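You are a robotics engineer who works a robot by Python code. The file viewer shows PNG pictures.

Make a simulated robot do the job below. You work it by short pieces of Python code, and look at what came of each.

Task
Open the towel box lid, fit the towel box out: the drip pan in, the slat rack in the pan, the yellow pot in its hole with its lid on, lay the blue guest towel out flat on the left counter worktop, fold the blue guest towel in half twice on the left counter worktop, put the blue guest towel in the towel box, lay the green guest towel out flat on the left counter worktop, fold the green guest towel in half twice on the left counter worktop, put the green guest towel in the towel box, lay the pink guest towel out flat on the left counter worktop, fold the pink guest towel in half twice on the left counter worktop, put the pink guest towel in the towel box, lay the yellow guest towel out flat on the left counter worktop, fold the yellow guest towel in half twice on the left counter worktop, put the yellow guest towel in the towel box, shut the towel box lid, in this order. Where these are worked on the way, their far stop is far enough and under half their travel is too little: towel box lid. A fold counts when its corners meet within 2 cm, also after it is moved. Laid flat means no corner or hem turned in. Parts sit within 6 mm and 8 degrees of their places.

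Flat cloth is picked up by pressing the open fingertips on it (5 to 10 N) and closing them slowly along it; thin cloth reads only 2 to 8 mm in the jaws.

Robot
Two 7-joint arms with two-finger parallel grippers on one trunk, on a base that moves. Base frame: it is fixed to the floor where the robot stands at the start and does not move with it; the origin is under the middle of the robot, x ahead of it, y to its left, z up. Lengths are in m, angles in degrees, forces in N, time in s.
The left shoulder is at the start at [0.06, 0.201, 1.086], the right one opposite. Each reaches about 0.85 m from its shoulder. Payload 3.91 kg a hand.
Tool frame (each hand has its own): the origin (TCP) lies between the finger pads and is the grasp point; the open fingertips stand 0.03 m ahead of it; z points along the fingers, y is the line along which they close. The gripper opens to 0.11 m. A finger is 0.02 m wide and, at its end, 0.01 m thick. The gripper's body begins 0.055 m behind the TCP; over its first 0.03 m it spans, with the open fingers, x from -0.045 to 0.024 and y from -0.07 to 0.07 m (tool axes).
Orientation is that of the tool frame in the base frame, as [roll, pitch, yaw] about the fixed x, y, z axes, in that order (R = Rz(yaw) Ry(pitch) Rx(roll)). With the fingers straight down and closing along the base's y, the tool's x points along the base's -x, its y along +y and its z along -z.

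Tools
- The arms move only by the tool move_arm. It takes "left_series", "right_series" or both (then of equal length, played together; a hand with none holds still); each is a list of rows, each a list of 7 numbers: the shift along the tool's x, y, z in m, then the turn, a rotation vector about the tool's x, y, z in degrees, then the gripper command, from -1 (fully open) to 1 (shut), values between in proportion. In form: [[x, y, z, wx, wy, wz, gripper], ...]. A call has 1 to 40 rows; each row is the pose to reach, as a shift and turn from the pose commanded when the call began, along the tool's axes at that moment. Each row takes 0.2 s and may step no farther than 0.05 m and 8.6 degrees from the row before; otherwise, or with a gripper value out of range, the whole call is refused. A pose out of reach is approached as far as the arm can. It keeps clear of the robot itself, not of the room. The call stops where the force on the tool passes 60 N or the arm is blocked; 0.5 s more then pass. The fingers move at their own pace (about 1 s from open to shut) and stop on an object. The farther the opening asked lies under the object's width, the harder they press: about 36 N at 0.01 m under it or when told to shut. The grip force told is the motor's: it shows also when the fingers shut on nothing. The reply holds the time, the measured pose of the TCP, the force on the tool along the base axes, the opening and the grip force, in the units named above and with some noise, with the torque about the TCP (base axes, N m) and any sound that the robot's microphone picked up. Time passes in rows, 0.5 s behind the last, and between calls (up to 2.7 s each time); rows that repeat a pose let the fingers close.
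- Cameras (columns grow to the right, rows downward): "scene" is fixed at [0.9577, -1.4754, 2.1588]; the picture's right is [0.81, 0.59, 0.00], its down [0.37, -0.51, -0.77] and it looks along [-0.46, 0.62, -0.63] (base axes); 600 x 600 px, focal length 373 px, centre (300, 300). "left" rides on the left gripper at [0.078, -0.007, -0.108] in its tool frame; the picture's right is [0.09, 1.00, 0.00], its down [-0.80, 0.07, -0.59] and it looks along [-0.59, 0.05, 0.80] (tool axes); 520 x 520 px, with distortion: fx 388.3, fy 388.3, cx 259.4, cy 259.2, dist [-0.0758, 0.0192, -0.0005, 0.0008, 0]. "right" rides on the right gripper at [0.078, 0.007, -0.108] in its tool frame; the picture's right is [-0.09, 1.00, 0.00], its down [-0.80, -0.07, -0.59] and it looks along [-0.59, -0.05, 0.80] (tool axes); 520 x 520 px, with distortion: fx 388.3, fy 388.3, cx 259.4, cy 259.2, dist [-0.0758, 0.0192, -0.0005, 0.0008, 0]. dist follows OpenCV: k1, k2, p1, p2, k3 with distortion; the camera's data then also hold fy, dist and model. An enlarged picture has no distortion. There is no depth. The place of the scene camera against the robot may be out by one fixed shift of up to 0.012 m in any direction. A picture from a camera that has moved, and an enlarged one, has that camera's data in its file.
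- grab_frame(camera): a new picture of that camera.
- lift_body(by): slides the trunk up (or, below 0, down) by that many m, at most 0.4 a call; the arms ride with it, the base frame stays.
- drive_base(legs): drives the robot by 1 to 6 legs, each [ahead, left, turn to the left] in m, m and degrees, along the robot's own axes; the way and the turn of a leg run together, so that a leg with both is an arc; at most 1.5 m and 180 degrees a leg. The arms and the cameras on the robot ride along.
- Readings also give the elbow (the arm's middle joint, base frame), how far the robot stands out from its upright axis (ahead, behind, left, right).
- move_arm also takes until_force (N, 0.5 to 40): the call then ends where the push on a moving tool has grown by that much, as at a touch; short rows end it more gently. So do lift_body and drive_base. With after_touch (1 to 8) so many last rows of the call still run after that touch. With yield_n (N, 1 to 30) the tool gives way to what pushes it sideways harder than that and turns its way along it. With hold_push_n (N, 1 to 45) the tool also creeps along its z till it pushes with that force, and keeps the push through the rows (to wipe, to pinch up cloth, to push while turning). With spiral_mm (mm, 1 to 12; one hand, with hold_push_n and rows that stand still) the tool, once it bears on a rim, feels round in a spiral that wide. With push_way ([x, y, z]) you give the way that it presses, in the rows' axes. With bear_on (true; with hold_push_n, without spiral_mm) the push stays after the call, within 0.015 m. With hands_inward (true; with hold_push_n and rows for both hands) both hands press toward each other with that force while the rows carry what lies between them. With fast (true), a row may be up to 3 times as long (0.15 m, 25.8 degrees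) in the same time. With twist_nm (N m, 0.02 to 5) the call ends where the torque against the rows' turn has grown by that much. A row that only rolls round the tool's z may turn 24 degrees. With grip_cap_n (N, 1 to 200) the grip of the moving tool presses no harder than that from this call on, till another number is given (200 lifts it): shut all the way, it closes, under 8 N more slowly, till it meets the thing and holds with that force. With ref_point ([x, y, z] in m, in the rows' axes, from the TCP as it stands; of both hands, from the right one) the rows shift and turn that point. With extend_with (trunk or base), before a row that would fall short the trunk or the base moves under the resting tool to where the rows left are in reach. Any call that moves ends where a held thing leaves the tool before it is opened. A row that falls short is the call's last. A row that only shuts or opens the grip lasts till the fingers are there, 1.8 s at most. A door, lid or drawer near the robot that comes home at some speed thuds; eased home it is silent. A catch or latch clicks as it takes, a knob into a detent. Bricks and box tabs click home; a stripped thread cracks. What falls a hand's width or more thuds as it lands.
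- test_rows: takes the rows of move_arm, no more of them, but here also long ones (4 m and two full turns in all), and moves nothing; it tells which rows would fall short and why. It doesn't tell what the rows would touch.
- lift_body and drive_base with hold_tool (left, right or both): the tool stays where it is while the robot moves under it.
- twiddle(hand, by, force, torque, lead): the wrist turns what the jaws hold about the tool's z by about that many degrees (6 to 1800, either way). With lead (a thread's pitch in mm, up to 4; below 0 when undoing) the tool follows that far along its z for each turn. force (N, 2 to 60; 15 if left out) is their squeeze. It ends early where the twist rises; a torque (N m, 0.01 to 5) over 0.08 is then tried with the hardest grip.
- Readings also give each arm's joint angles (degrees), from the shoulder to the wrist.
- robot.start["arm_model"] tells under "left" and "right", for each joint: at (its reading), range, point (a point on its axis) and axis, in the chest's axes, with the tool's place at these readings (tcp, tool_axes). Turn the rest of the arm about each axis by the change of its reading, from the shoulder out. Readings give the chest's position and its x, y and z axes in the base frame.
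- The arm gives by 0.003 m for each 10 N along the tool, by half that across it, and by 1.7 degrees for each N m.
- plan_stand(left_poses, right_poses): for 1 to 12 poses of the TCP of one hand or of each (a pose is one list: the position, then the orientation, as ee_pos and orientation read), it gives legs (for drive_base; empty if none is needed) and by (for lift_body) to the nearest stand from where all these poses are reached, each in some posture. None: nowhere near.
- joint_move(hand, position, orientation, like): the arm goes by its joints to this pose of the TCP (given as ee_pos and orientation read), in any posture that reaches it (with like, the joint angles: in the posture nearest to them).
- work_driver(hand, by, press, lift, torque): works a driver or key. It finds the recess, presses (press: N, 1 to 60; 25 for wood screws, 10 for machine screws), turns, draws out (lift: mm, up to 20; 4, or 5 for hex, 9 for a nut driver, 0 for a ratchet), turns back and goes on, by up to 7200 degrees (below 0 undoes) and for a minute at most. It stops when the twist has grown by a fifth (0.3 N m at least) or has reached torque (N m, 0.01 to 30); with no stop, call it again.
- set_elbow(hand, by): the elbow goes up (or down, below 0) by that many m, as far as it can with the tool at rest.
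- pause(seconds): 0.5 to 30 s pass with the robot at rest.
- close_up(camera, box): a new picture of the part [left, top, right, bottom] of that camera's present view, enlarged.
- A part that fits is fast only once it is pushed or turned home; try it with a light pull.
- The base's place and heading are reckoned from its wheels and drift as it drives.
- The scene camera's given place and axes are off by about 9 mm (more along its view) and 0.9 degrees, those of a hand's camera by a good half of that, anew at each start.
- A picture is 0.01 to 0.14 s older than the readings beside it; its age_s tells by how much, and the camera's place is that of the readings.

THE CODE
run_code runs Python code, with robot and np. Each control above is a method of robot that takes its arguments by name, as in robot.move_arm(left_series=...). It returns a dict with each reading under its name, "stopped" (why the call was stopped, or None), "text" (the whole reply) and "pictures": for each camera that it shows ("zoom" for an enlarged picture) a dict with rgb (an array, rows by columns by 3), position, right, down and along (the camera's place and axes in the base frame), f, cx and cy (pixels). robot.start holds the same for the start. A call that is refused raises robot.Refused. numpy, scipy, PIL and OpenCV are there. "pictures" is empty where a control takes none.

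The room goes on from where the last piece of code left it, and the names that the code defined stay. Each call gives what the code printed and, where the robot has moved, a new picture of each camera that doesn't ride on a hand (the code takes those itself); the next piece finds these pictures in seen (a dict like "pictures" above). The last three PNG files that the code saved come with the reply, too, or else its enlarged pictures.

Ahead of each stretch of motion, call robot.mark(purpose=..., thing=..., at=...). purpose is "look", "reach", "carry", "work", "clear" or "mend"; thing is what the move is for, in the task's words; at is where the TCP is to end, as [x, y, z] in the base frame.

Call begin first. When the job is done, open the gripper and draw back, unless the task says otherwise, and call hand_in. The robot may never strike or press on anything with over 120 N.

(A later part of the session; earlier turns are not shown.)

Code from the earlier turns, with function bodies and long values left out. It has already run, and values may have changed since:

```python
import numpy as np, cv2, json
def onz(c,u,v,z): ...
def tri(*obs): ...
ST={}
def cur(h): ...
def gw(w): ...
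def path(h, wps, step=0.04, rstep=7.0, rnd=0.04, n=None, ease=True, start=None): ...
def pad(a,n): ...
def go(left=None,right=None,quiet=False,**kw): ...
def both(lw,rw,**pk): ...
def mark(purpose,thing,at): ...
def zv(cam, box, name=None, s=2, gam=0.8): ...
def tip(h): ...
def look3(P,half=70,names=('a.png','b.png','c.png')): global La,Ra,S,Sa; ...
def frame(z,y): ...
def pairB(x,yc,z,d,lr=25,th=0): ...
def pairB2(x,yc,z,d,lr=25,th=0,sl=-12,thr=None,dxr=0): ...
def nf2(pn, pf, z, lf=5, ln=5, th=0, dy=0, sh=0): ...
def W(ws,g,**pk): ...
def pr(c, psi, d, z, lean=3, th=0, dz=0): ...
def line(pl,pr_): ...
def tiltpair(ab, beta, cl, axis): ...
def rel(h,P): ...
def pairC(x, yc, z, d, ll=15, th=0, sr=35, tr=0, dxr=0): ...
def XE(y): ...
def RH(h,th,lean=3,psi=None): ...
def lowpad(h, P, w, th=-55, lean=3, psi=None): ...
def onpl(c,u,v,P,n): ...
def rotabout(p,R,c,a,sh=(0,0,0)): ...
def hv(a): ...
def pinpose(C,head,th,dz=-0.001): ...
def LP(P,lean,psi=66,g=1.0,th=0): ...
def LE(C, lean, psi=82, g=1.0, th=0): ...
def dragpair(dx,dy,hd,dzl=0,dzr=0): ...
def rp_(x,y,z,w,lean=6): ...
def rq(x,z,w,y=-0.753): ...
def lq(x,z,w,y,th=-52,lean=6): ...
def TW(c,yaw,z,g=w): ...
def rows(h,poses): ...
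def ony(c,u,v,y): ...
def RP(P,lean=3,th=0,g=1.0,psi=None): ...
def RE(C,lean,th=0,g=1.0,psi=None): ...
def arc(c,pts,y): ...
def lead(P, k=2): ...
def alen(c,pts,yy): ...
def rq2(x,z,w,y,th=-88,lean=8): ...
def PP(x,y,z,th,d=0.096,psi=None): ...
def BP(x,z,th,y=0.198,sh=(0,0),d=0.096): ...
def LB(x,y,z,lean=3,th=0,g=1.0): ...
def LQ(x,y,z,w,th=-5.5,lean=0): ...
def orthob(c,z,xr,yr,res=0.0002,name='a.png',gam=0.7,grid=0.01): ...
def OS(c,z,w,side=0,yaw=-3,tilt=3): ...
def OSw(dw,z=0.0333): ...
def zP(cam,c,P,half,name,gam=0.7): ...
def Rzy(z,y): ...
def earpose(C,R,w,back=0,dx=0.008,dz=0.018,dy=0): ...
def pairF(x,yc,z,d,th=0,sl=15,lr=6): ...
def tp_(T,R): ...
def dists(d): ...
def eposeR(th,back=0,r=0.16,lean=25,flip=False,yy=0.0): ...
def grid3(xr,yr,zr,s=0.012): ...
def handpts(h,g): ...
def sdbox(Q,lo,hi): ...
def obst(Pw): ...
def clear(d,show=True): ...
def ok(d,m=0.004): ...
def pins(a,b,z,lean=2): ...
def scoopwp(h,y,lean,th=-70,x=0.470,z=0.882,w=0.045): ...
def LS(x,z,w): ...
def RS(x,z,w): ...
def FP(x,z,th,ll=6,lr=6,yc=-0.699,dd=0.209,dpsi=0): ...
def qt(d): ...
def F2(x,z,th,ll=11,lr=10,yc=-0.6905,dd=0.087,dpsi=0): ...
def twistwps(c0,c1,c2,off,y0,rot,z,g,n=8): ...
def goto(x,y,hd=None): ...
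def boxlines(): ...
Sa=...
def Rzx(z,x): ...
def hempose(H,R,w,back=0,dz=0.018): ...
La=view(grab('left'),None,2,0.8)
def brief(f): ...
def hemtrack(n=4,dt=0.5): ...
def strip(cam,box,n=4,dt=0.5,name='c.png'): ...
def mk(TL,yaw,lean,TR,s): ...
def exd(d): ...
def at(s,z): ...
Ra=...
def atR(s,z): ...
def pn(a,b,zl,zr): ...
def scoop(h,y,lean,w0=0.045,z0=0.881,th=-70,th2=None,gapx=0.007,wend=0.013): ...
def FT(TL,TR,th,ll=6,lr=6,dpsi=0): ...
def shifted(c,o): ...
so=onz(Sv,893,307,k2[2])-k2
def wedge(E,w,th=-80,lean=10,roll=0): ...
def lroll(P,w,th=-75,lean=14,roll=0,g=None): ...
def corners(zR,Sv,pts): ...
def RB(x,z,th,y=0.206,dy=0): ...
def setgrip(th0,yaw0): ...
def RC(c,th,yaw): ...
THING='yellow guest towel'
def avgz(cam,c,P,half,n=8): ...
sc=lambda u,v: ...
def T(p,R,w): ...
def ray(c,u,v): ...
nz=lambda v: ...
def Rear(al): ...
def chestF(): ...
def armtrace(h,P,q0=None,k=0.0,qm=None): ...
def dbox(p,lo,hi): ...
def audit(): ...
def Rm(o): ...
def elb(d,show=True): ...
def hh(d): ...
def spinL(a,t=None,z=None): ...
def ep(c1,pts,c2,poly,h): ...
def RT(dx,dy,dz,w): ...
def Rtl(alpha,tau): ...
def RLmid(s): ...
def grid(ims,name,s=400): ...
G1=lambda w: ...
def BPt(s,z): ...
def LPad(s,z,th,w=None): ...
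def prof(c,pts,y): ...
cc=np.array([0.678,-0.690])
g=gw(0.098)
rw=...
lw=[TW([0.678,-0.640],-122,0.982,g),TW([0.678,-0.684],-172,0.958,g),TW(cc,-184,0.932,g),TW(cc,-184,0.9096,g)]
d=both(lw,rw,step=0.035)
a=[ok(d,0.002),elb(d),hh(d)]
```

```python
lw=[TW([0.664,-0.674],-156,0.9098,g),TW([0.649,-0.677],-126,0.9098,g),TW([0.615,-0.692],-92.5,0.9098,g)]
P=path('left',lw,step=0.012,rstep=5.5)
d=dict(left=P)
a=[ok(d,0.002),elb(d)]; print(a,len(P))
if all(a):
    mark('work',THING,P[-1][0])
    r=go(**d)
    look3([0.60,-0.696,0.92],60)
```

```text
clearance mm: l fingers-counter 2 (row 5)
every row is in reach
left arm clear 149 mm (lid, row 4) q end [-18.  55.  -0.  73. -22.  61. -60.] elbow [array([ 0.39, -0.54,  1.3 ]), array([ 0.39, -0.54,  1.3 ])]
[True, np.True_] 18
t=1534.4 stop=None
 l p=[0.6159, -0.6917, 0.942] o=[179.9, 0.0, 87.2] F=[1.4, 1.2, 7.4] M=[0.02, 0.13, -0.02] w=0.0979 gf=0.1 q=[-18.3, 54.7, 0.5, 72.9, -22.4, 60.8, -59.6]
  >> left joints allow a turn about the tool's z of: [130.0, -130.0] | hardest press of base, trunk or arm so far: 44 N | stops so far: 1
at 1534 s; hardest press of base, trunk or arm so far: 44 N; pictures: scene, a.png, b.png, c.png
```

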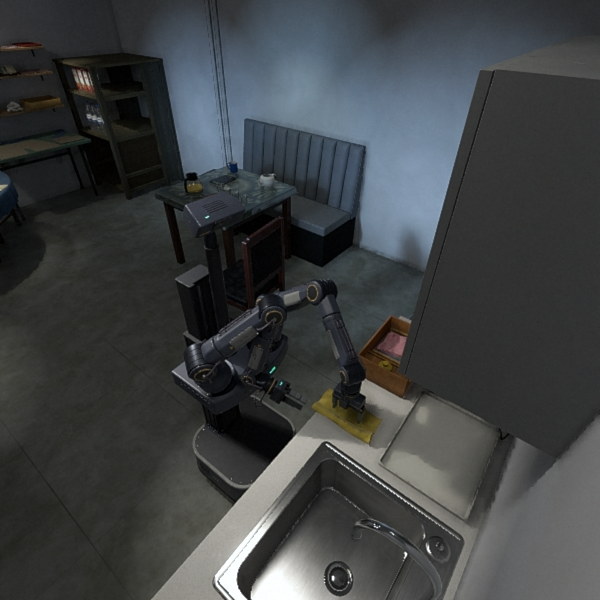

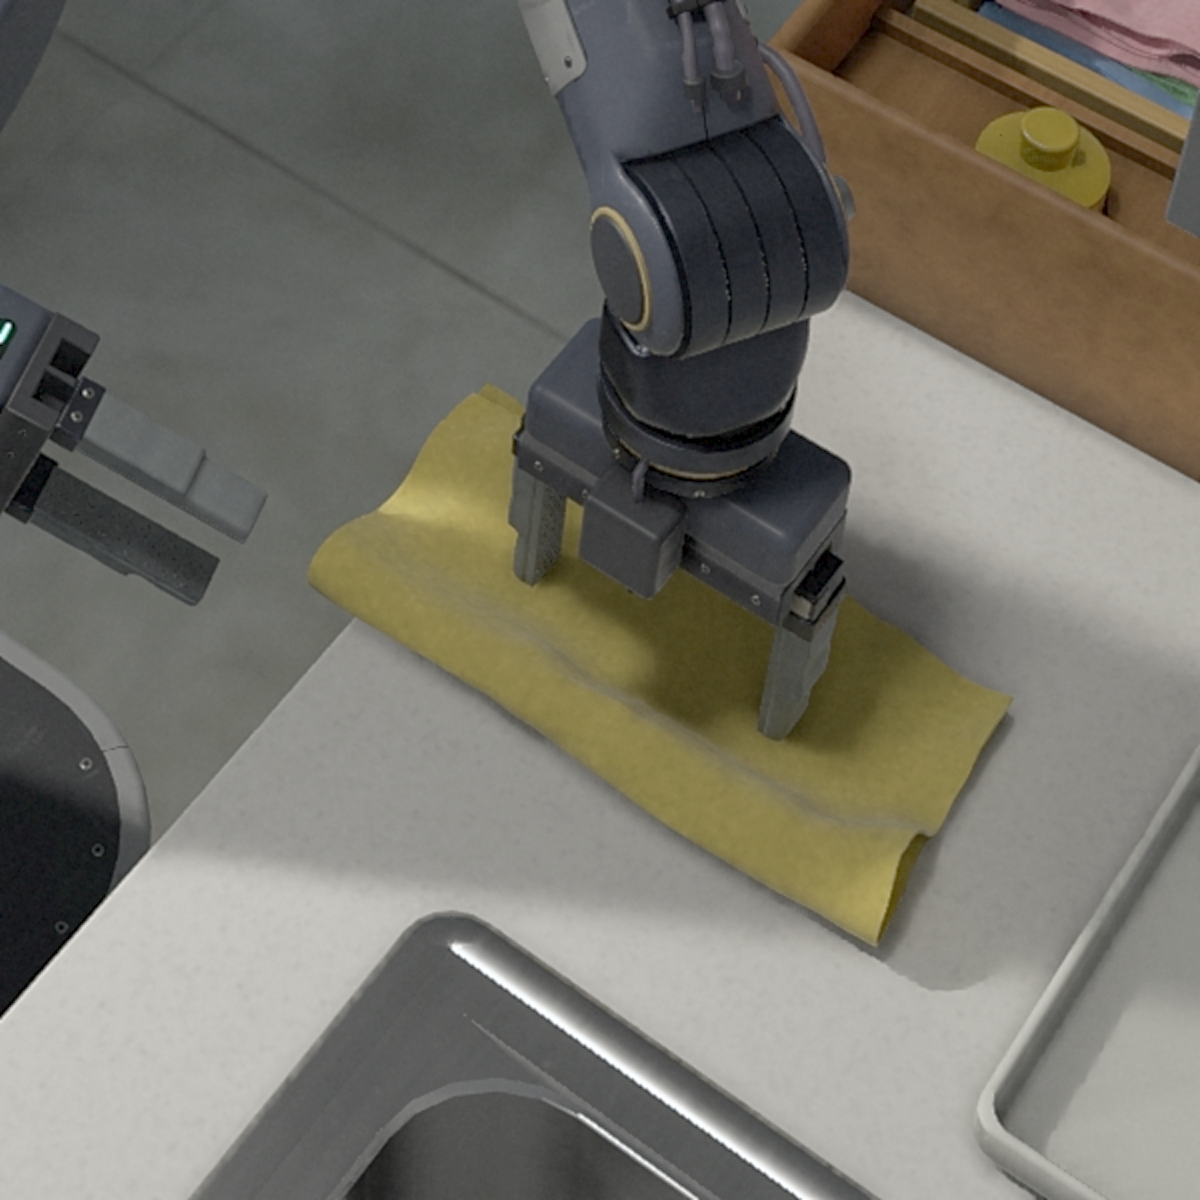

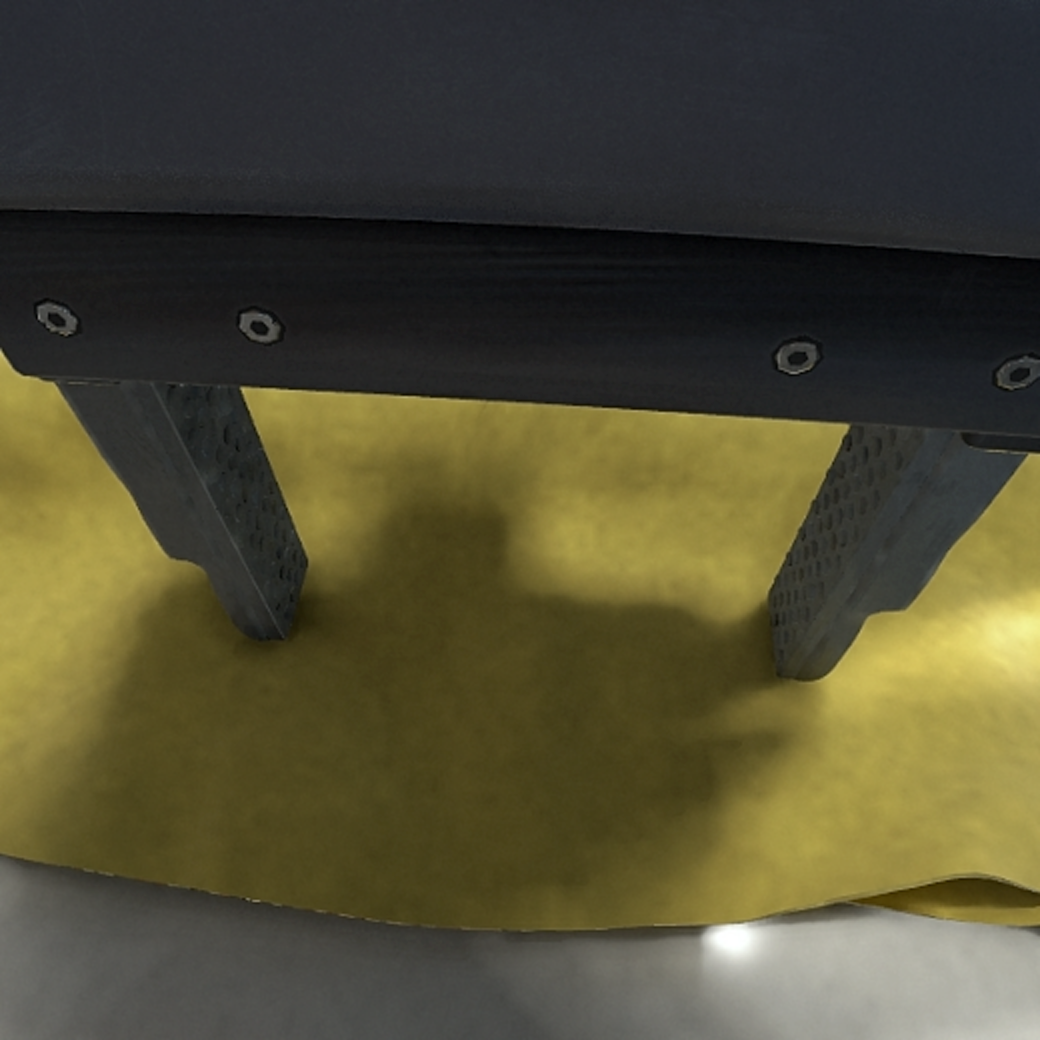

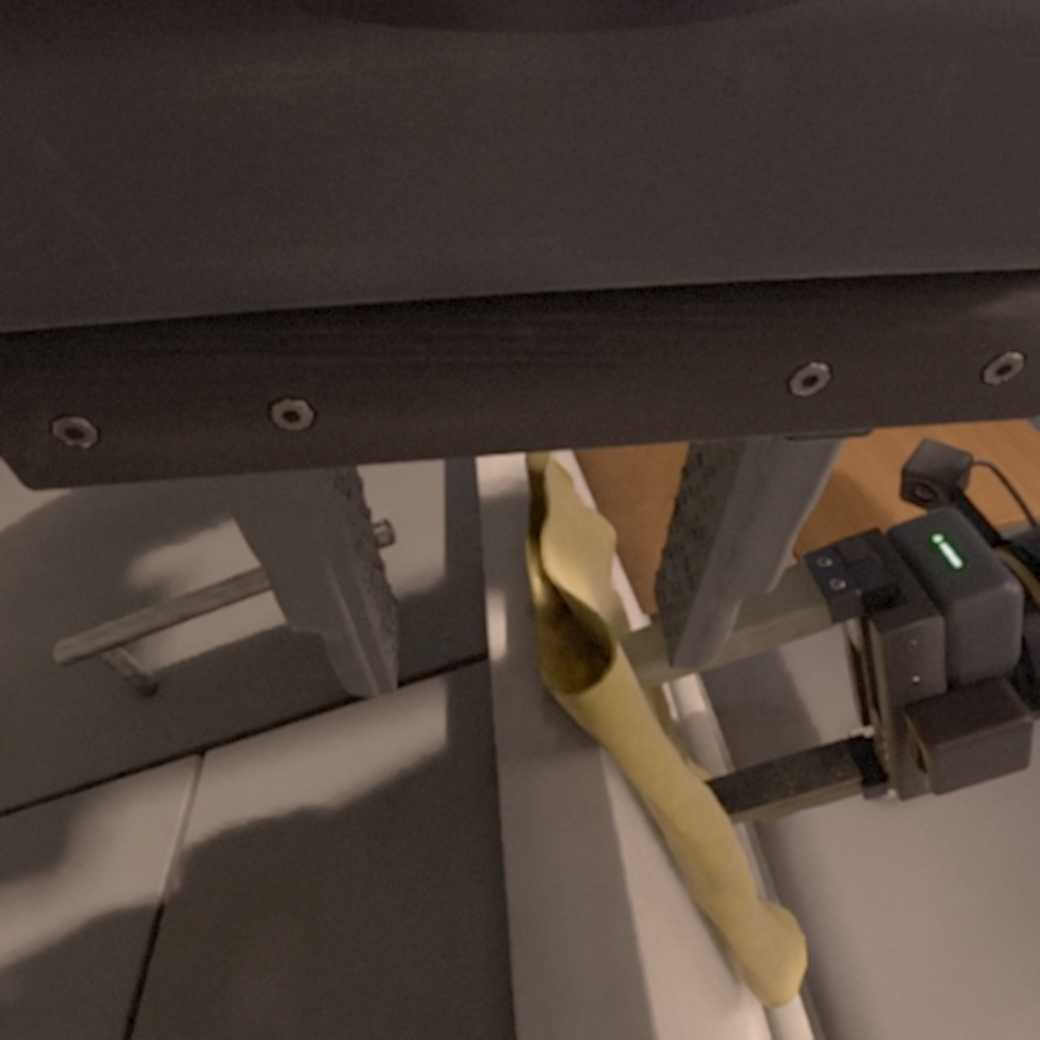

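```python
Ss=shifted(Sa,so)
print('Fnear',tri((Ra,578,693),(Ss,309,577)))
print('Ftop',tri((Ra,612,645),(Ss,335,532)))
print('Ffar',tri((Ra,782,1003),(Ss,878,944)))
for z in (0.90,0.905,0.91): print(z,'NL',onz(Ss,476,394,z).round(4),'FL',onz(Ss,487,384,z).round(4))
print('NR',onz(Ss,1013,700,0.914))
print('Fedge',[onz(Ss,u,v,0.914).round(4) for u,v in [(355,617),(500,705),(690,838),(878,944)]])
print('Kedge',[onz(La,u,v,0.913).round(4) for u,v in [(0,856),(250,900),(520,930),(750,918),(1039,925)]])
zv('right',[480,440,760,740],'a.png',2,0.7)
```

```text
Fnear (array([ 0.4926, -0.7456,  0.9095]), [0.0026, 0.0026])
Ftop (array([ 0.4945, -0.7314,  0.9209]), [0.0007, 0.0007])
Ffar (array([ 0.7458, -0.7558,  0.9214]), [0.0034, 0.0034])
0.9 NL [ 0.496  -0.6304  0.9   ] FL [ 0.4969 -0.6235  0.9   ]
0.905 NL [ 0.4978 -0.6338  0.905 ] FL [ 0.4987 -0.6269  0.905 ]
0.91 NL [ 0.4996 -0.6371  0.91  ] FL [ 0.5005 -0.6303  0.91  ]
NR [ 0.7397 -0.6376  0.914 ]
Fedge [array([ 0.5203, -0.7551,  0.914 ]), array([ 0.5855, -0.7542,  0.914 ]), array([ 0.6707, -0.7593,  0.914 ]), array([ 0.7455, -0.7554,  0.914 ])]
Kedge [array([ 0.7071, -0.6403,  0.913 ]), array([ 0.6614, -0.6361,  0.913 ]), array([ 0.6163, -0.6337,  0.913 ]), array([ 0.5785, -0.6365,  0.913 ]), array([ 0.5297, -0.6359,  0.913 ])]
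at 1534 s; hardest press of base, trunk or arm so far: 44 N; pictures: a.png
```

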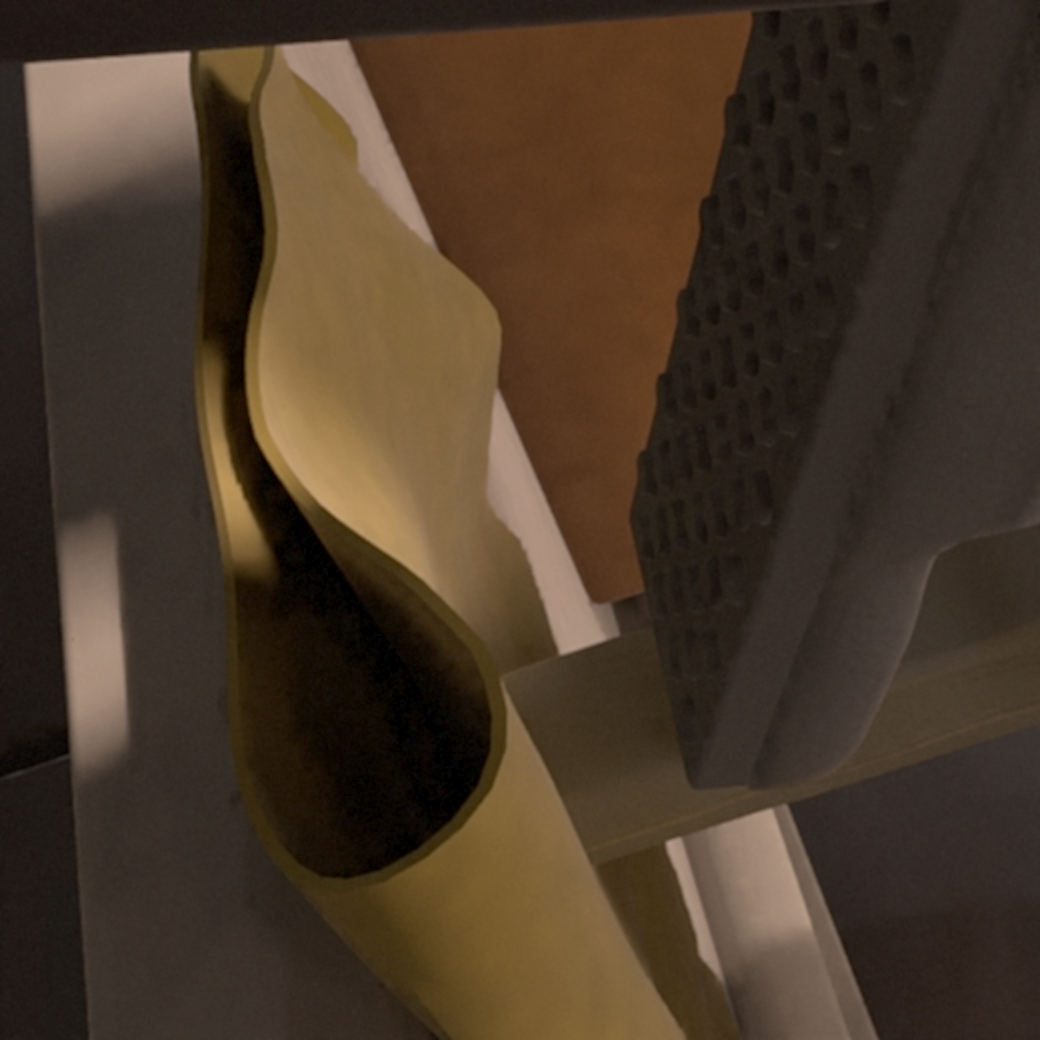

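```python
yr=-0.7355
rw=[lowpad('right',[0.470,-0.741,0.878],0.056,-70,12)]+scoop('right',yr,11,w0=0.056,z0=0.8775,wend=0.016,gapx=0.008)
P=lead(path('right',rw,step=0.011),1)
d=dict(right=P)
a=[ok(d,0.002),elb(d),hh(dict(left=[(*cur('left'),g)]*len(P),right=P))]; print(a,len(P))
print([(np.round(p+0.03*R[:,2],4).tolist(),round(g_,2)) for p,R,g_ in P])
if all(a):
    mark('reach',THING,P[-1][0])
    r=go(**d)
    look3([0.56,-0.696,0.92],40)
```

```text
clearance mm: r fingers-counter 3 (row 7)
every row is in reach
right arm clear 177 mm (counter, row 6) q end [-59.  67. -25. 134.  29. -68. -76.] elbow [array([ 0.29, -0.73,  1.3 ]), array([ 0.28, -0.72,  1.3 ])]
hands apart 66 mm (row 8)
[True, np.True_, np.True_] 9
[([0.4667, -0.7478, 0.9072], -0.02), ([0.4755, -0.7437, 0.9054], -0.02), ([0.4848, -0.7408, 0.9044], -0.02), ([0.4939, -0.7387, 0.9041], -0.02), ([0.5027, -0.7372, 0.9041], -0.02), ([0.513, -0.736, 0.9049], 0.03), ([0.5205, -0.7358, 0.908], 0.42), ([0.5188, -0.7357, 0.9142], 0.71), ([0.5161, -0.7356, 0.9165], 0.71)]
t=1536.5 stop=None
 r p=[0.4882, -0.7398, 0.9268] o=[-109.6, 3.7, -81.8] F=[1.1, 0.8, -0.7] M=[-0.03, 0.0, -0.09] w=0.0158 gf=0.2 q=[-57.1, 65.9, -23.3, 133.9, 29.0, -69.7, -77.9]
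  >> right joints allow a turn about the tool's z of: [360.0, -110.0] | hardest press of base, trunk or arm so far: 44 N | stops so far: 1
at 1537 s; hardest press of base, trunk or arm so far: 44 N; pictures: scene, a.png, b.png, c.png
```

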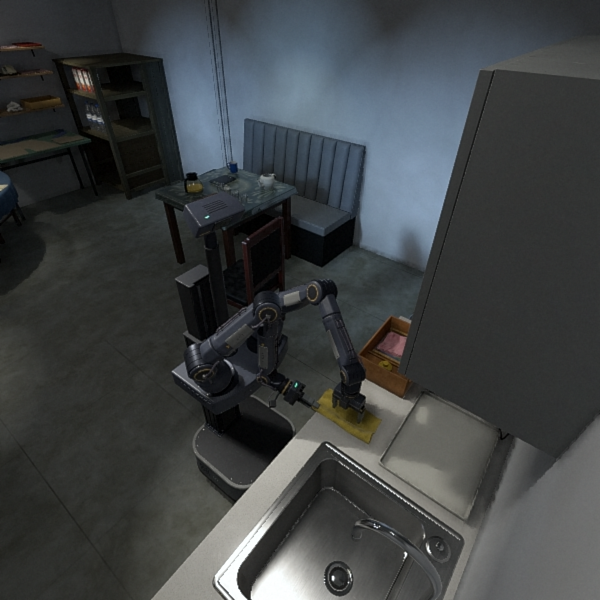

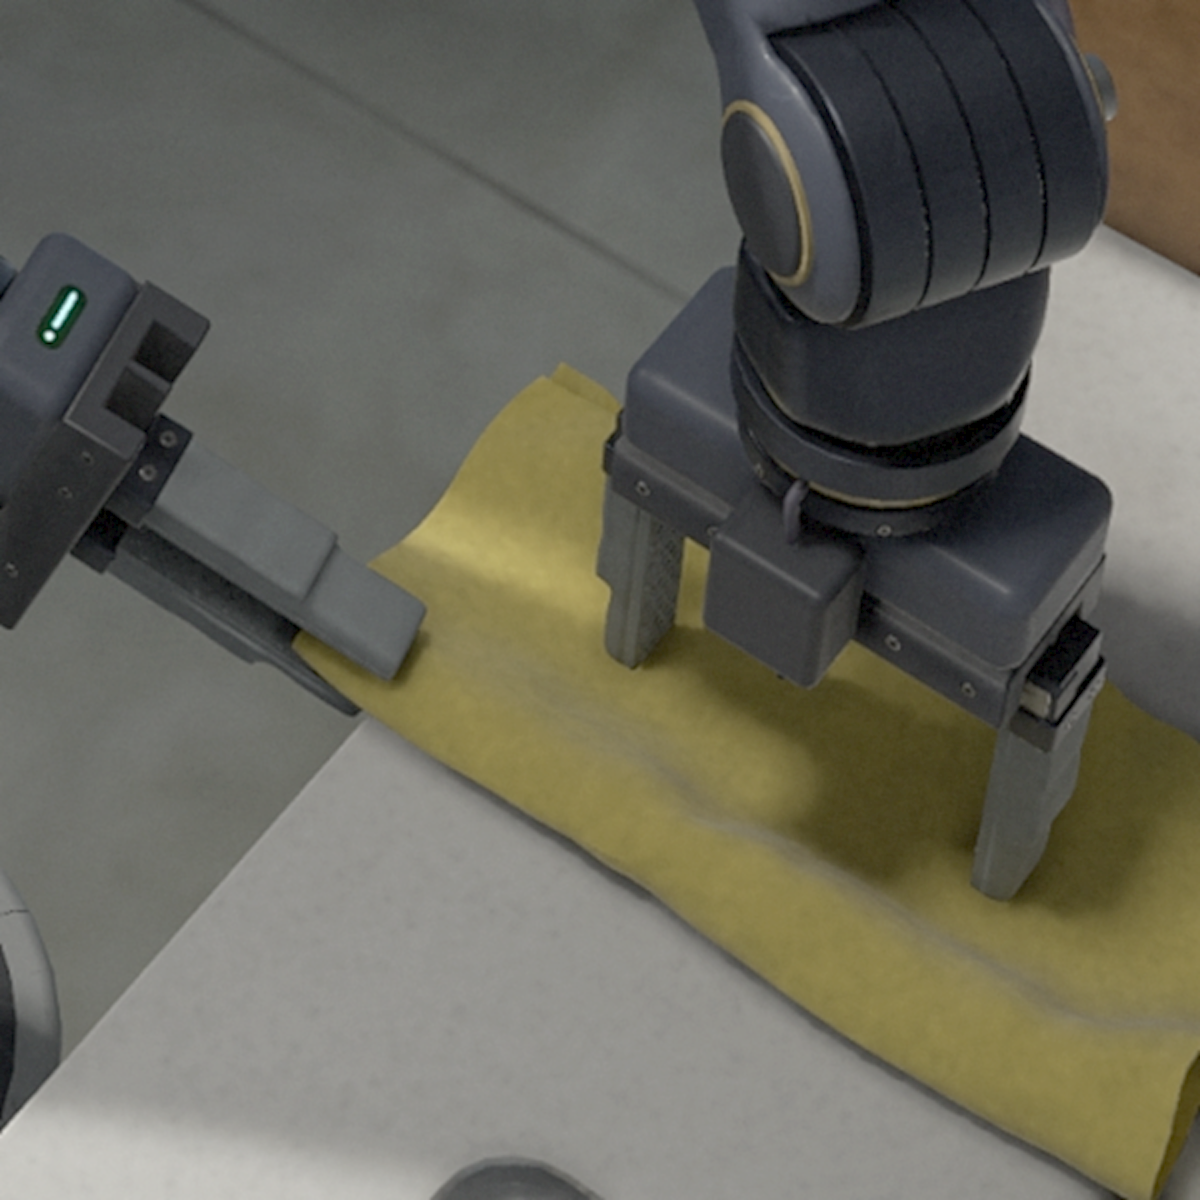

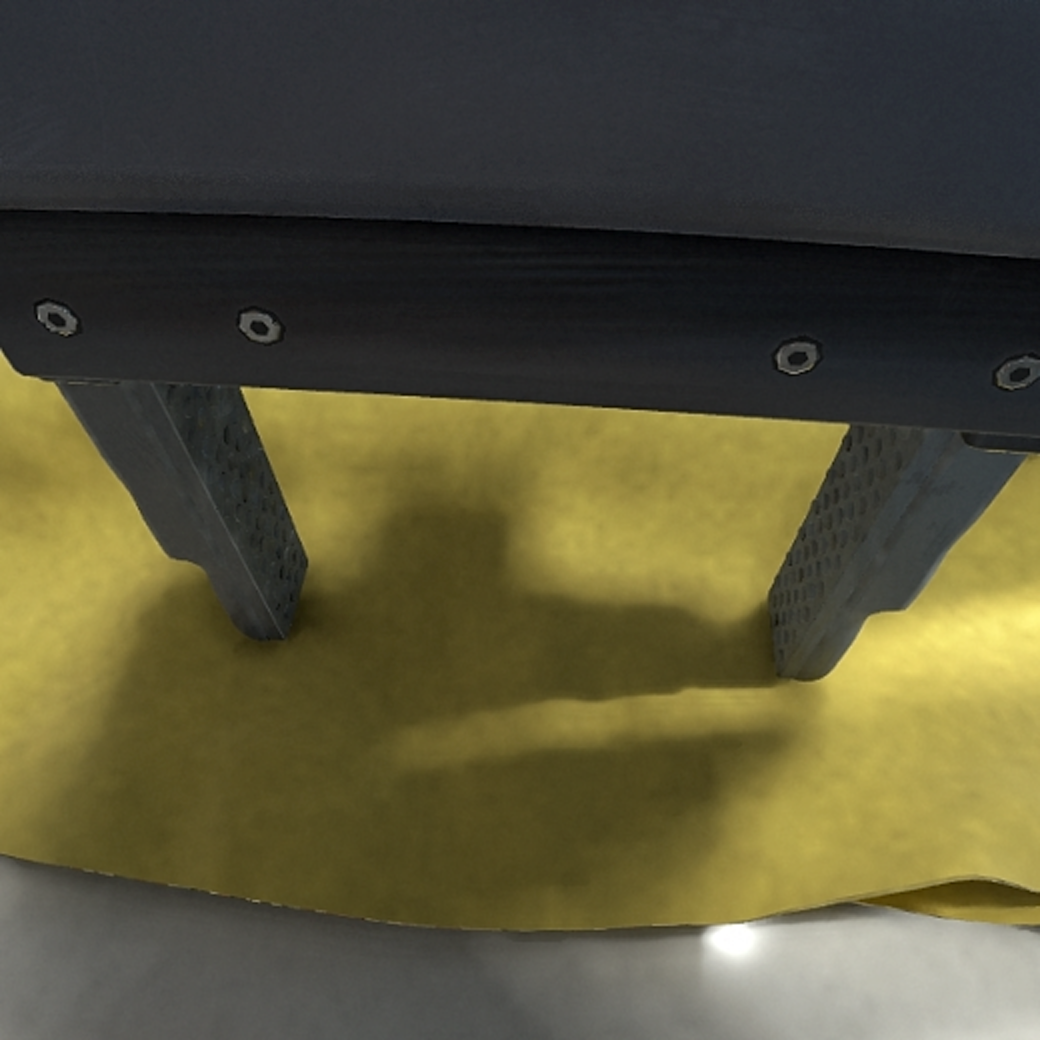

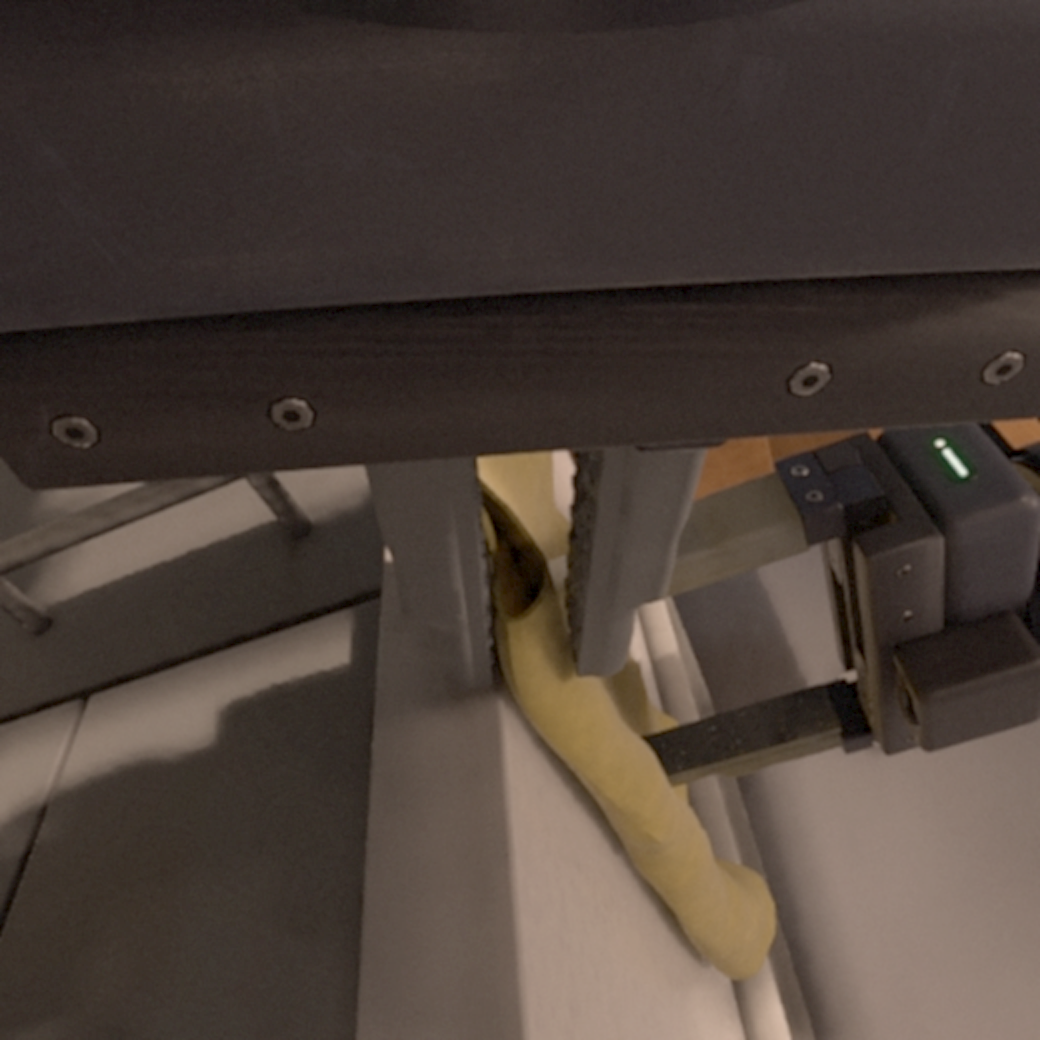

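```python
pr_=lowpad('right',[XE(yr)-0.0075,yr,0.9135],0.003,-70,11)
mark('work',THING,pr_[0])
r=go(right=[(pr_[0],pr_[1],1.0)]*3)
yl=-0.648
lw=[TW([0.607,-0.682],-92.5,0.945,gw(0.08)),lowpad('left',[0.535,-0.635,0.965],0.055,-22,12),lowpad('left',[0.478,-0.63,0.93],0.055,-50,17),lowpad('left',[0.468,-0.638,0.892],0.055,-66,18),lowpad('left',[0.472,yl,0.878],0.055,-70,17)]
P=path('left',lw,step=0.03)
d=dict(left=P)
a=[ok(d,0.003),elb(d),hh(dict(left=P,right=[(*cur('right'),1.0)]*len(P)))]; print(a,len(P))
if all(a) and ST['right_width']>0.0015:
    mark('reach',THING,P[-1][0])
    r=go(**d)
    look3([0.54,-0.68,0.92],35)
```

```text
t=1537.6 stop=None
 r p=[0.4863, -0.7401, 0.9251] o=[-109.8, 3.6, -81.9] F=[1.4, 0.6, -0.8] M=[-0.02, 0.0, -0.05] w=0.0025 gf=36.6 q=[-57.2, 66.2, -23.2, 134.1, 29.3, -70.0, -77.8]
  >> right joints allow a turn about the tool's z of: [360.0, -110.0] | hardest press of base, trunk or arm so far: 44 N | stops so far: 1
clearance mm: l fingers-counter 18 (row 0)
every row is in reach
left arm clear 147 mm (box, row 5) q end [-41.  72. -33. 146.   3. -95. -68.] elbow [array([ 0.35, -0.71,  1.25]), array([ 0.36, -0.69,  1.26])]
hands apart 45 mm (row 13)
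[True, np.True_, np.True_] 14
t=1541.8 stop=None
 l p=[0.4559, -0.6385, 0.9138] o=[109.3, 5.8, 71.6] F=[0.6, 0.6, 0.6] M=[-0.01, 0.08, -0.08] w=0.0554 gf=0.1 q=[-34.6, 68.6, -27.4, 146.4, 0.8, -95.2, -76.3]
  >> left joints allow a turn about the tool's z of: [0.0, -310.0] | hardest press of base, trunk or arm so far: 44 N | stops so far: 1
at 1542 s; hardest press of base, trunk or arm so far: 44 N; pictures: scene, a.png, b.png, c.png
```

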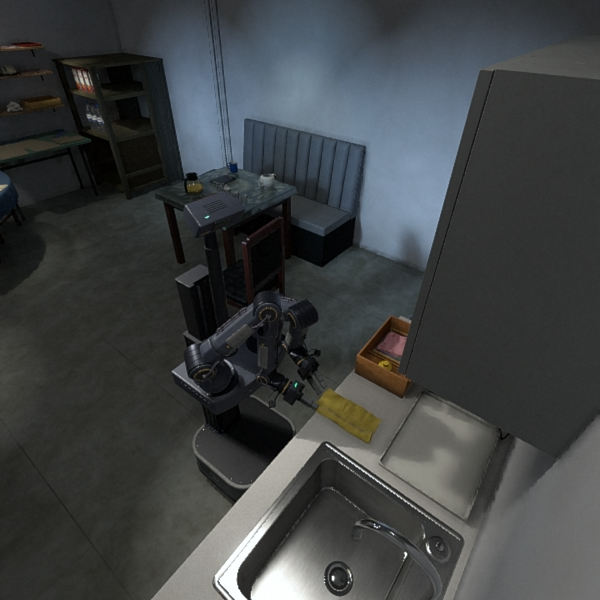

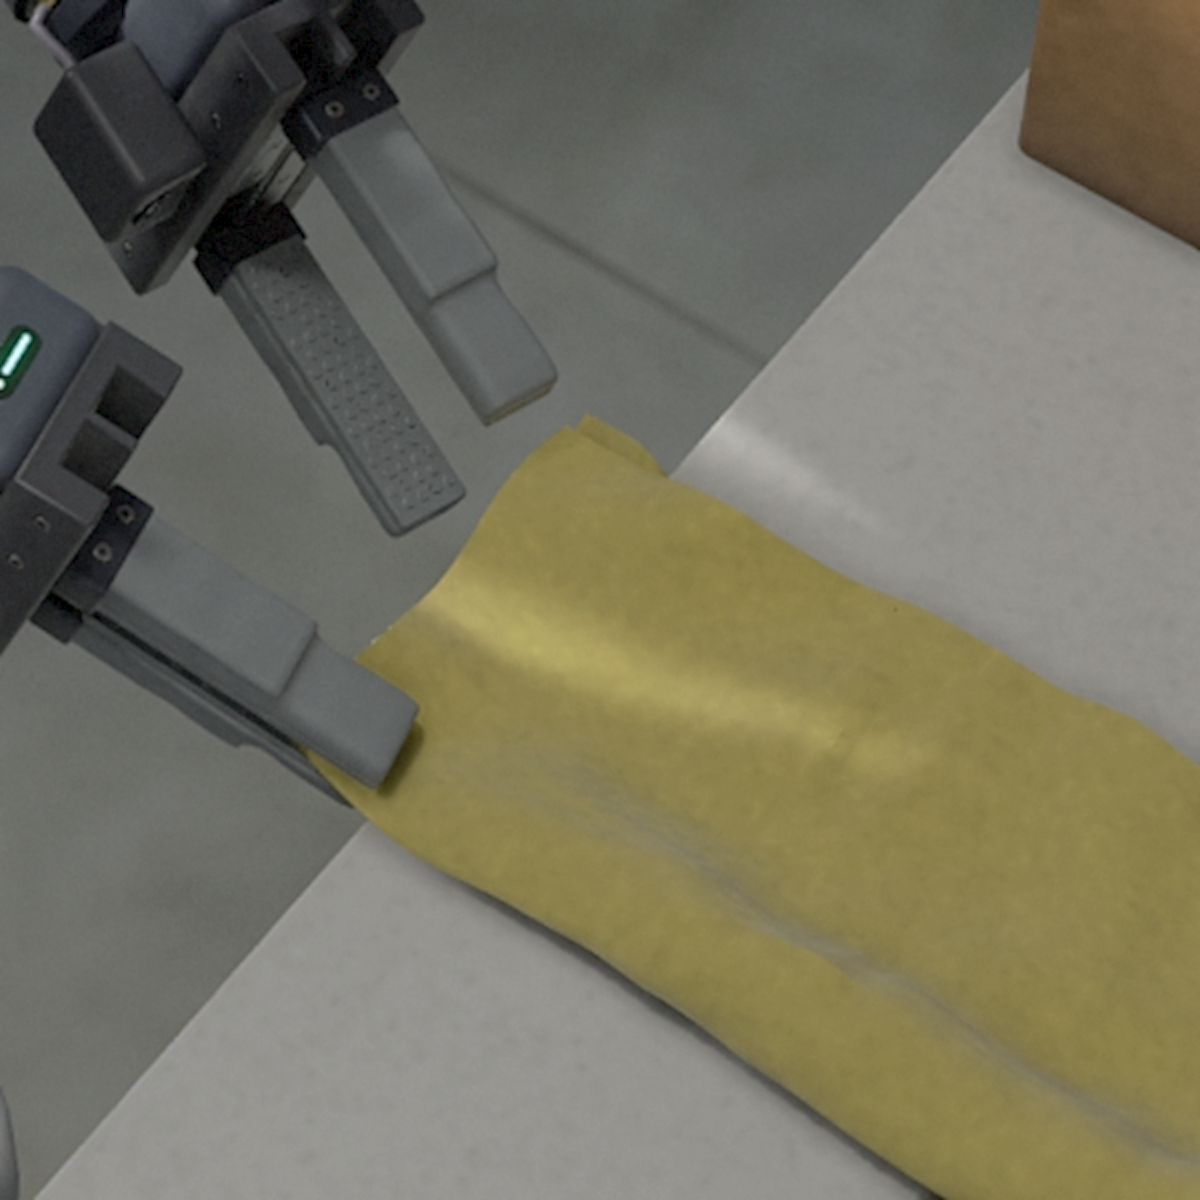

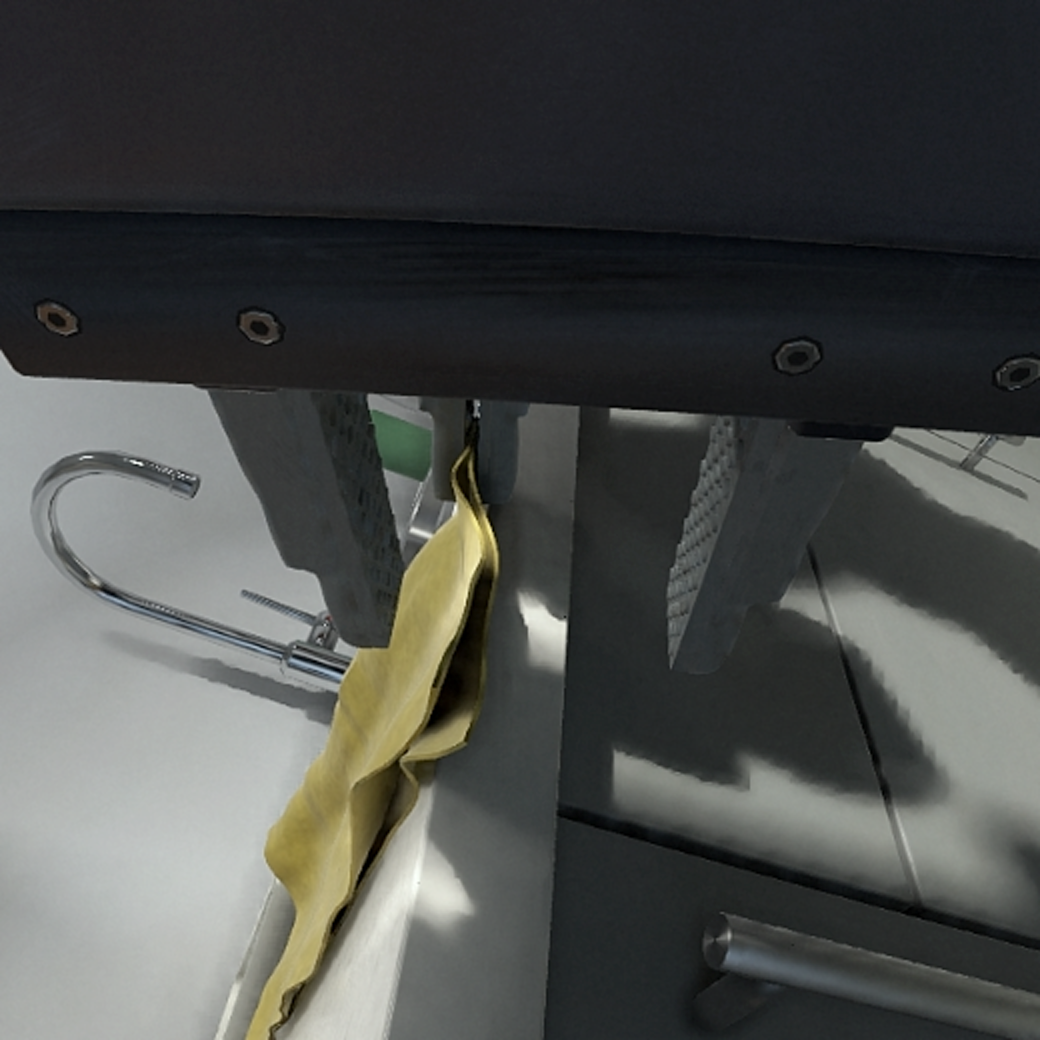

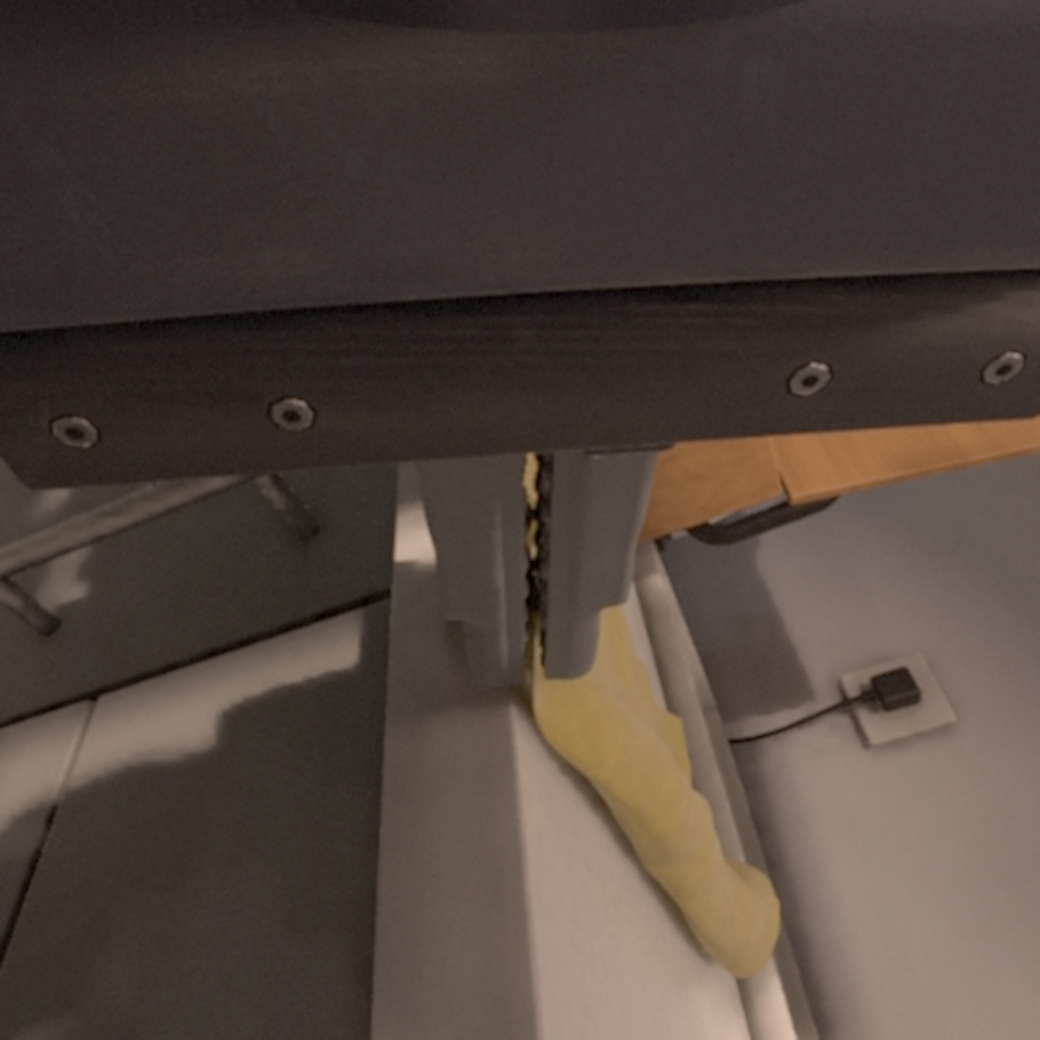

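```python
Ss=shifted(Sa,so)
print('FL',tri((La,466,744),(Ss,587,414)))
print('NL',tri((La,433,685),(Ss,568,428)),tri((La,430,715),(Ss,568,428)))
zv('left',[320,620,540,840],'a.png',2,0.7)
```

```text
FL (array([ 0.4989, -0.6283,  0.9088]), [0.0014, 0.0014])
NL (array([ 0.5003, -0.6409,  0.9176]), [0.0009, 0.0009]) (array([ 0.5012, -0.6372,  0.9158]), [0.0036, 0.0036])
at 1542 s; hardest press of base, trunk or arm so far: 44 N; pictures: a.png
```

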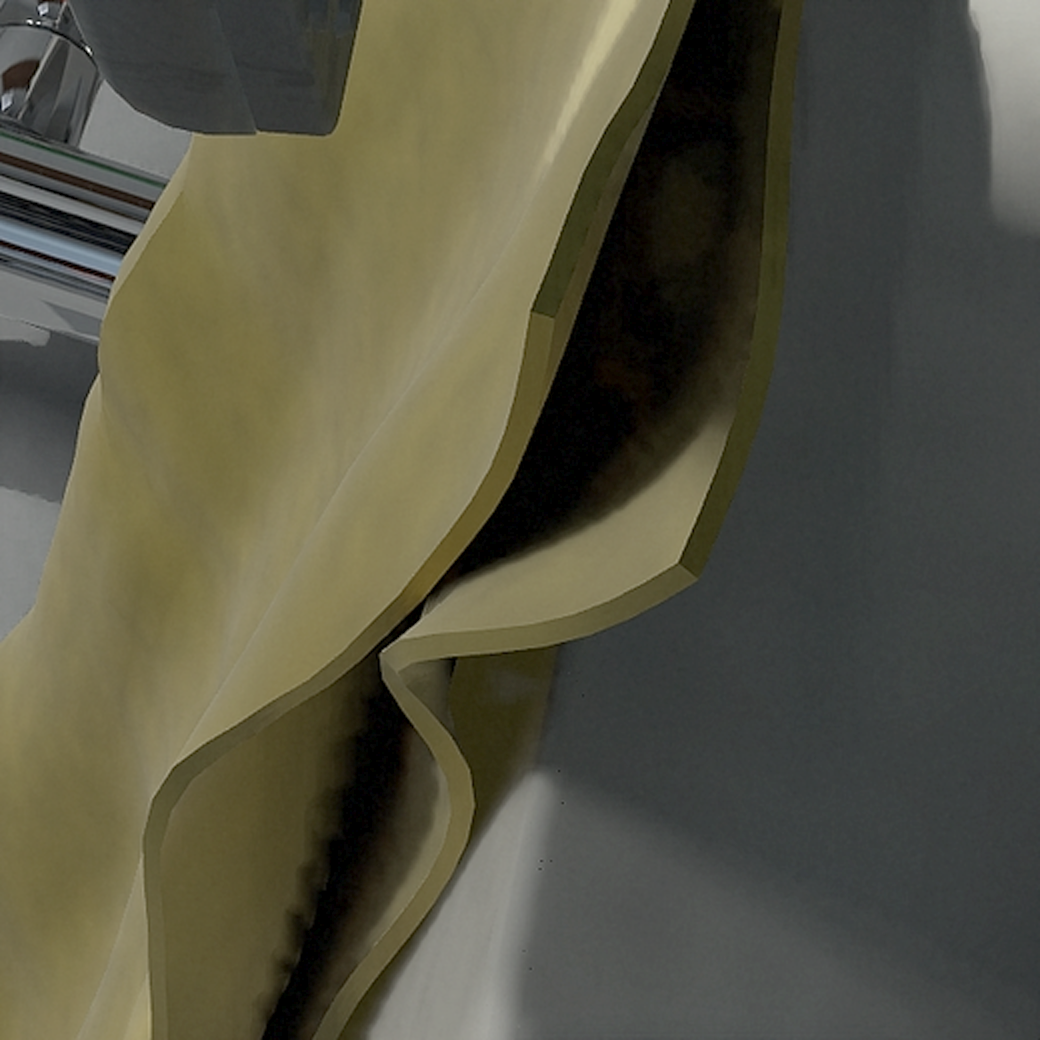

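```python
yl=-0.650
lw=scoop('left',yl,17,w0=0.055,z0=0.882,wend=0.016)
P=lead(path('left',lw,step=0.010),1)
d=dict(left=P)
a=[ok(d,0.002),elb(d),hh(dict(left=P,right=[(*cur('right'),1.0)]*len(P)))]; print(a,len(P))
print([(np.round(p+0.03*R[:,2],4).tolist(),round(g_,2)) for p,R,g_ in P])
if all(a):
    mark('reach',THING,P[-1][0])
    r=go(**d)
    look3([0.54,-0.68,0.92],35)
```

```text
clearance mm: l fingers-counter 2 (row 5)
every row is in reach
left arm clear 165 mm (counter, row 4) q end [-35.  62. -31. 141.  -3. -84. -76.] elbow [array([ 0.36, -0.64,  1.29]), array([ 0.36, -0.64,  1.3 ])]
hands apart 39 mm (row 3)
[True, np.True_, np.True_] 7
[([0.487, -0.6487, 0.9046], 0.0), ([0.4963, -0.6493, 0.9058], 0.0), ([0.5049, -0.6499, 0.9069], 0.0), ([0.514, -0.6503, 0.9083], 0.0), ([0.5231, -0.6504, 0.9104], 0.44), ([0.5231, -0.6502, 0.9144], 0.71), ([0.5207, -0.6501, 0.9165], 0.71)]
t=1543.7 stop=None
 l p=[0.4946, -0.6398, 0.9261] o=[109.4, 5.6, 71.6] F=[-0.4, 0.2, 0.8] M=[-0.01, 0.12, -0.09] w=0.0068 gf=0.1 q=[-35.7, 62.0, -31.3, 141.5, -3.3, -83.9, -76.1]
  >> left joints allow a turn about the tool's z of: [0.0, -360.0] | hardest press of base, trunk or arm so far: 44 N | stops so far: 1
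at 1544 s; hardest press of base, trunk or arm so far: 44 N; pictures: scene, a.png, b.png, c.png
```

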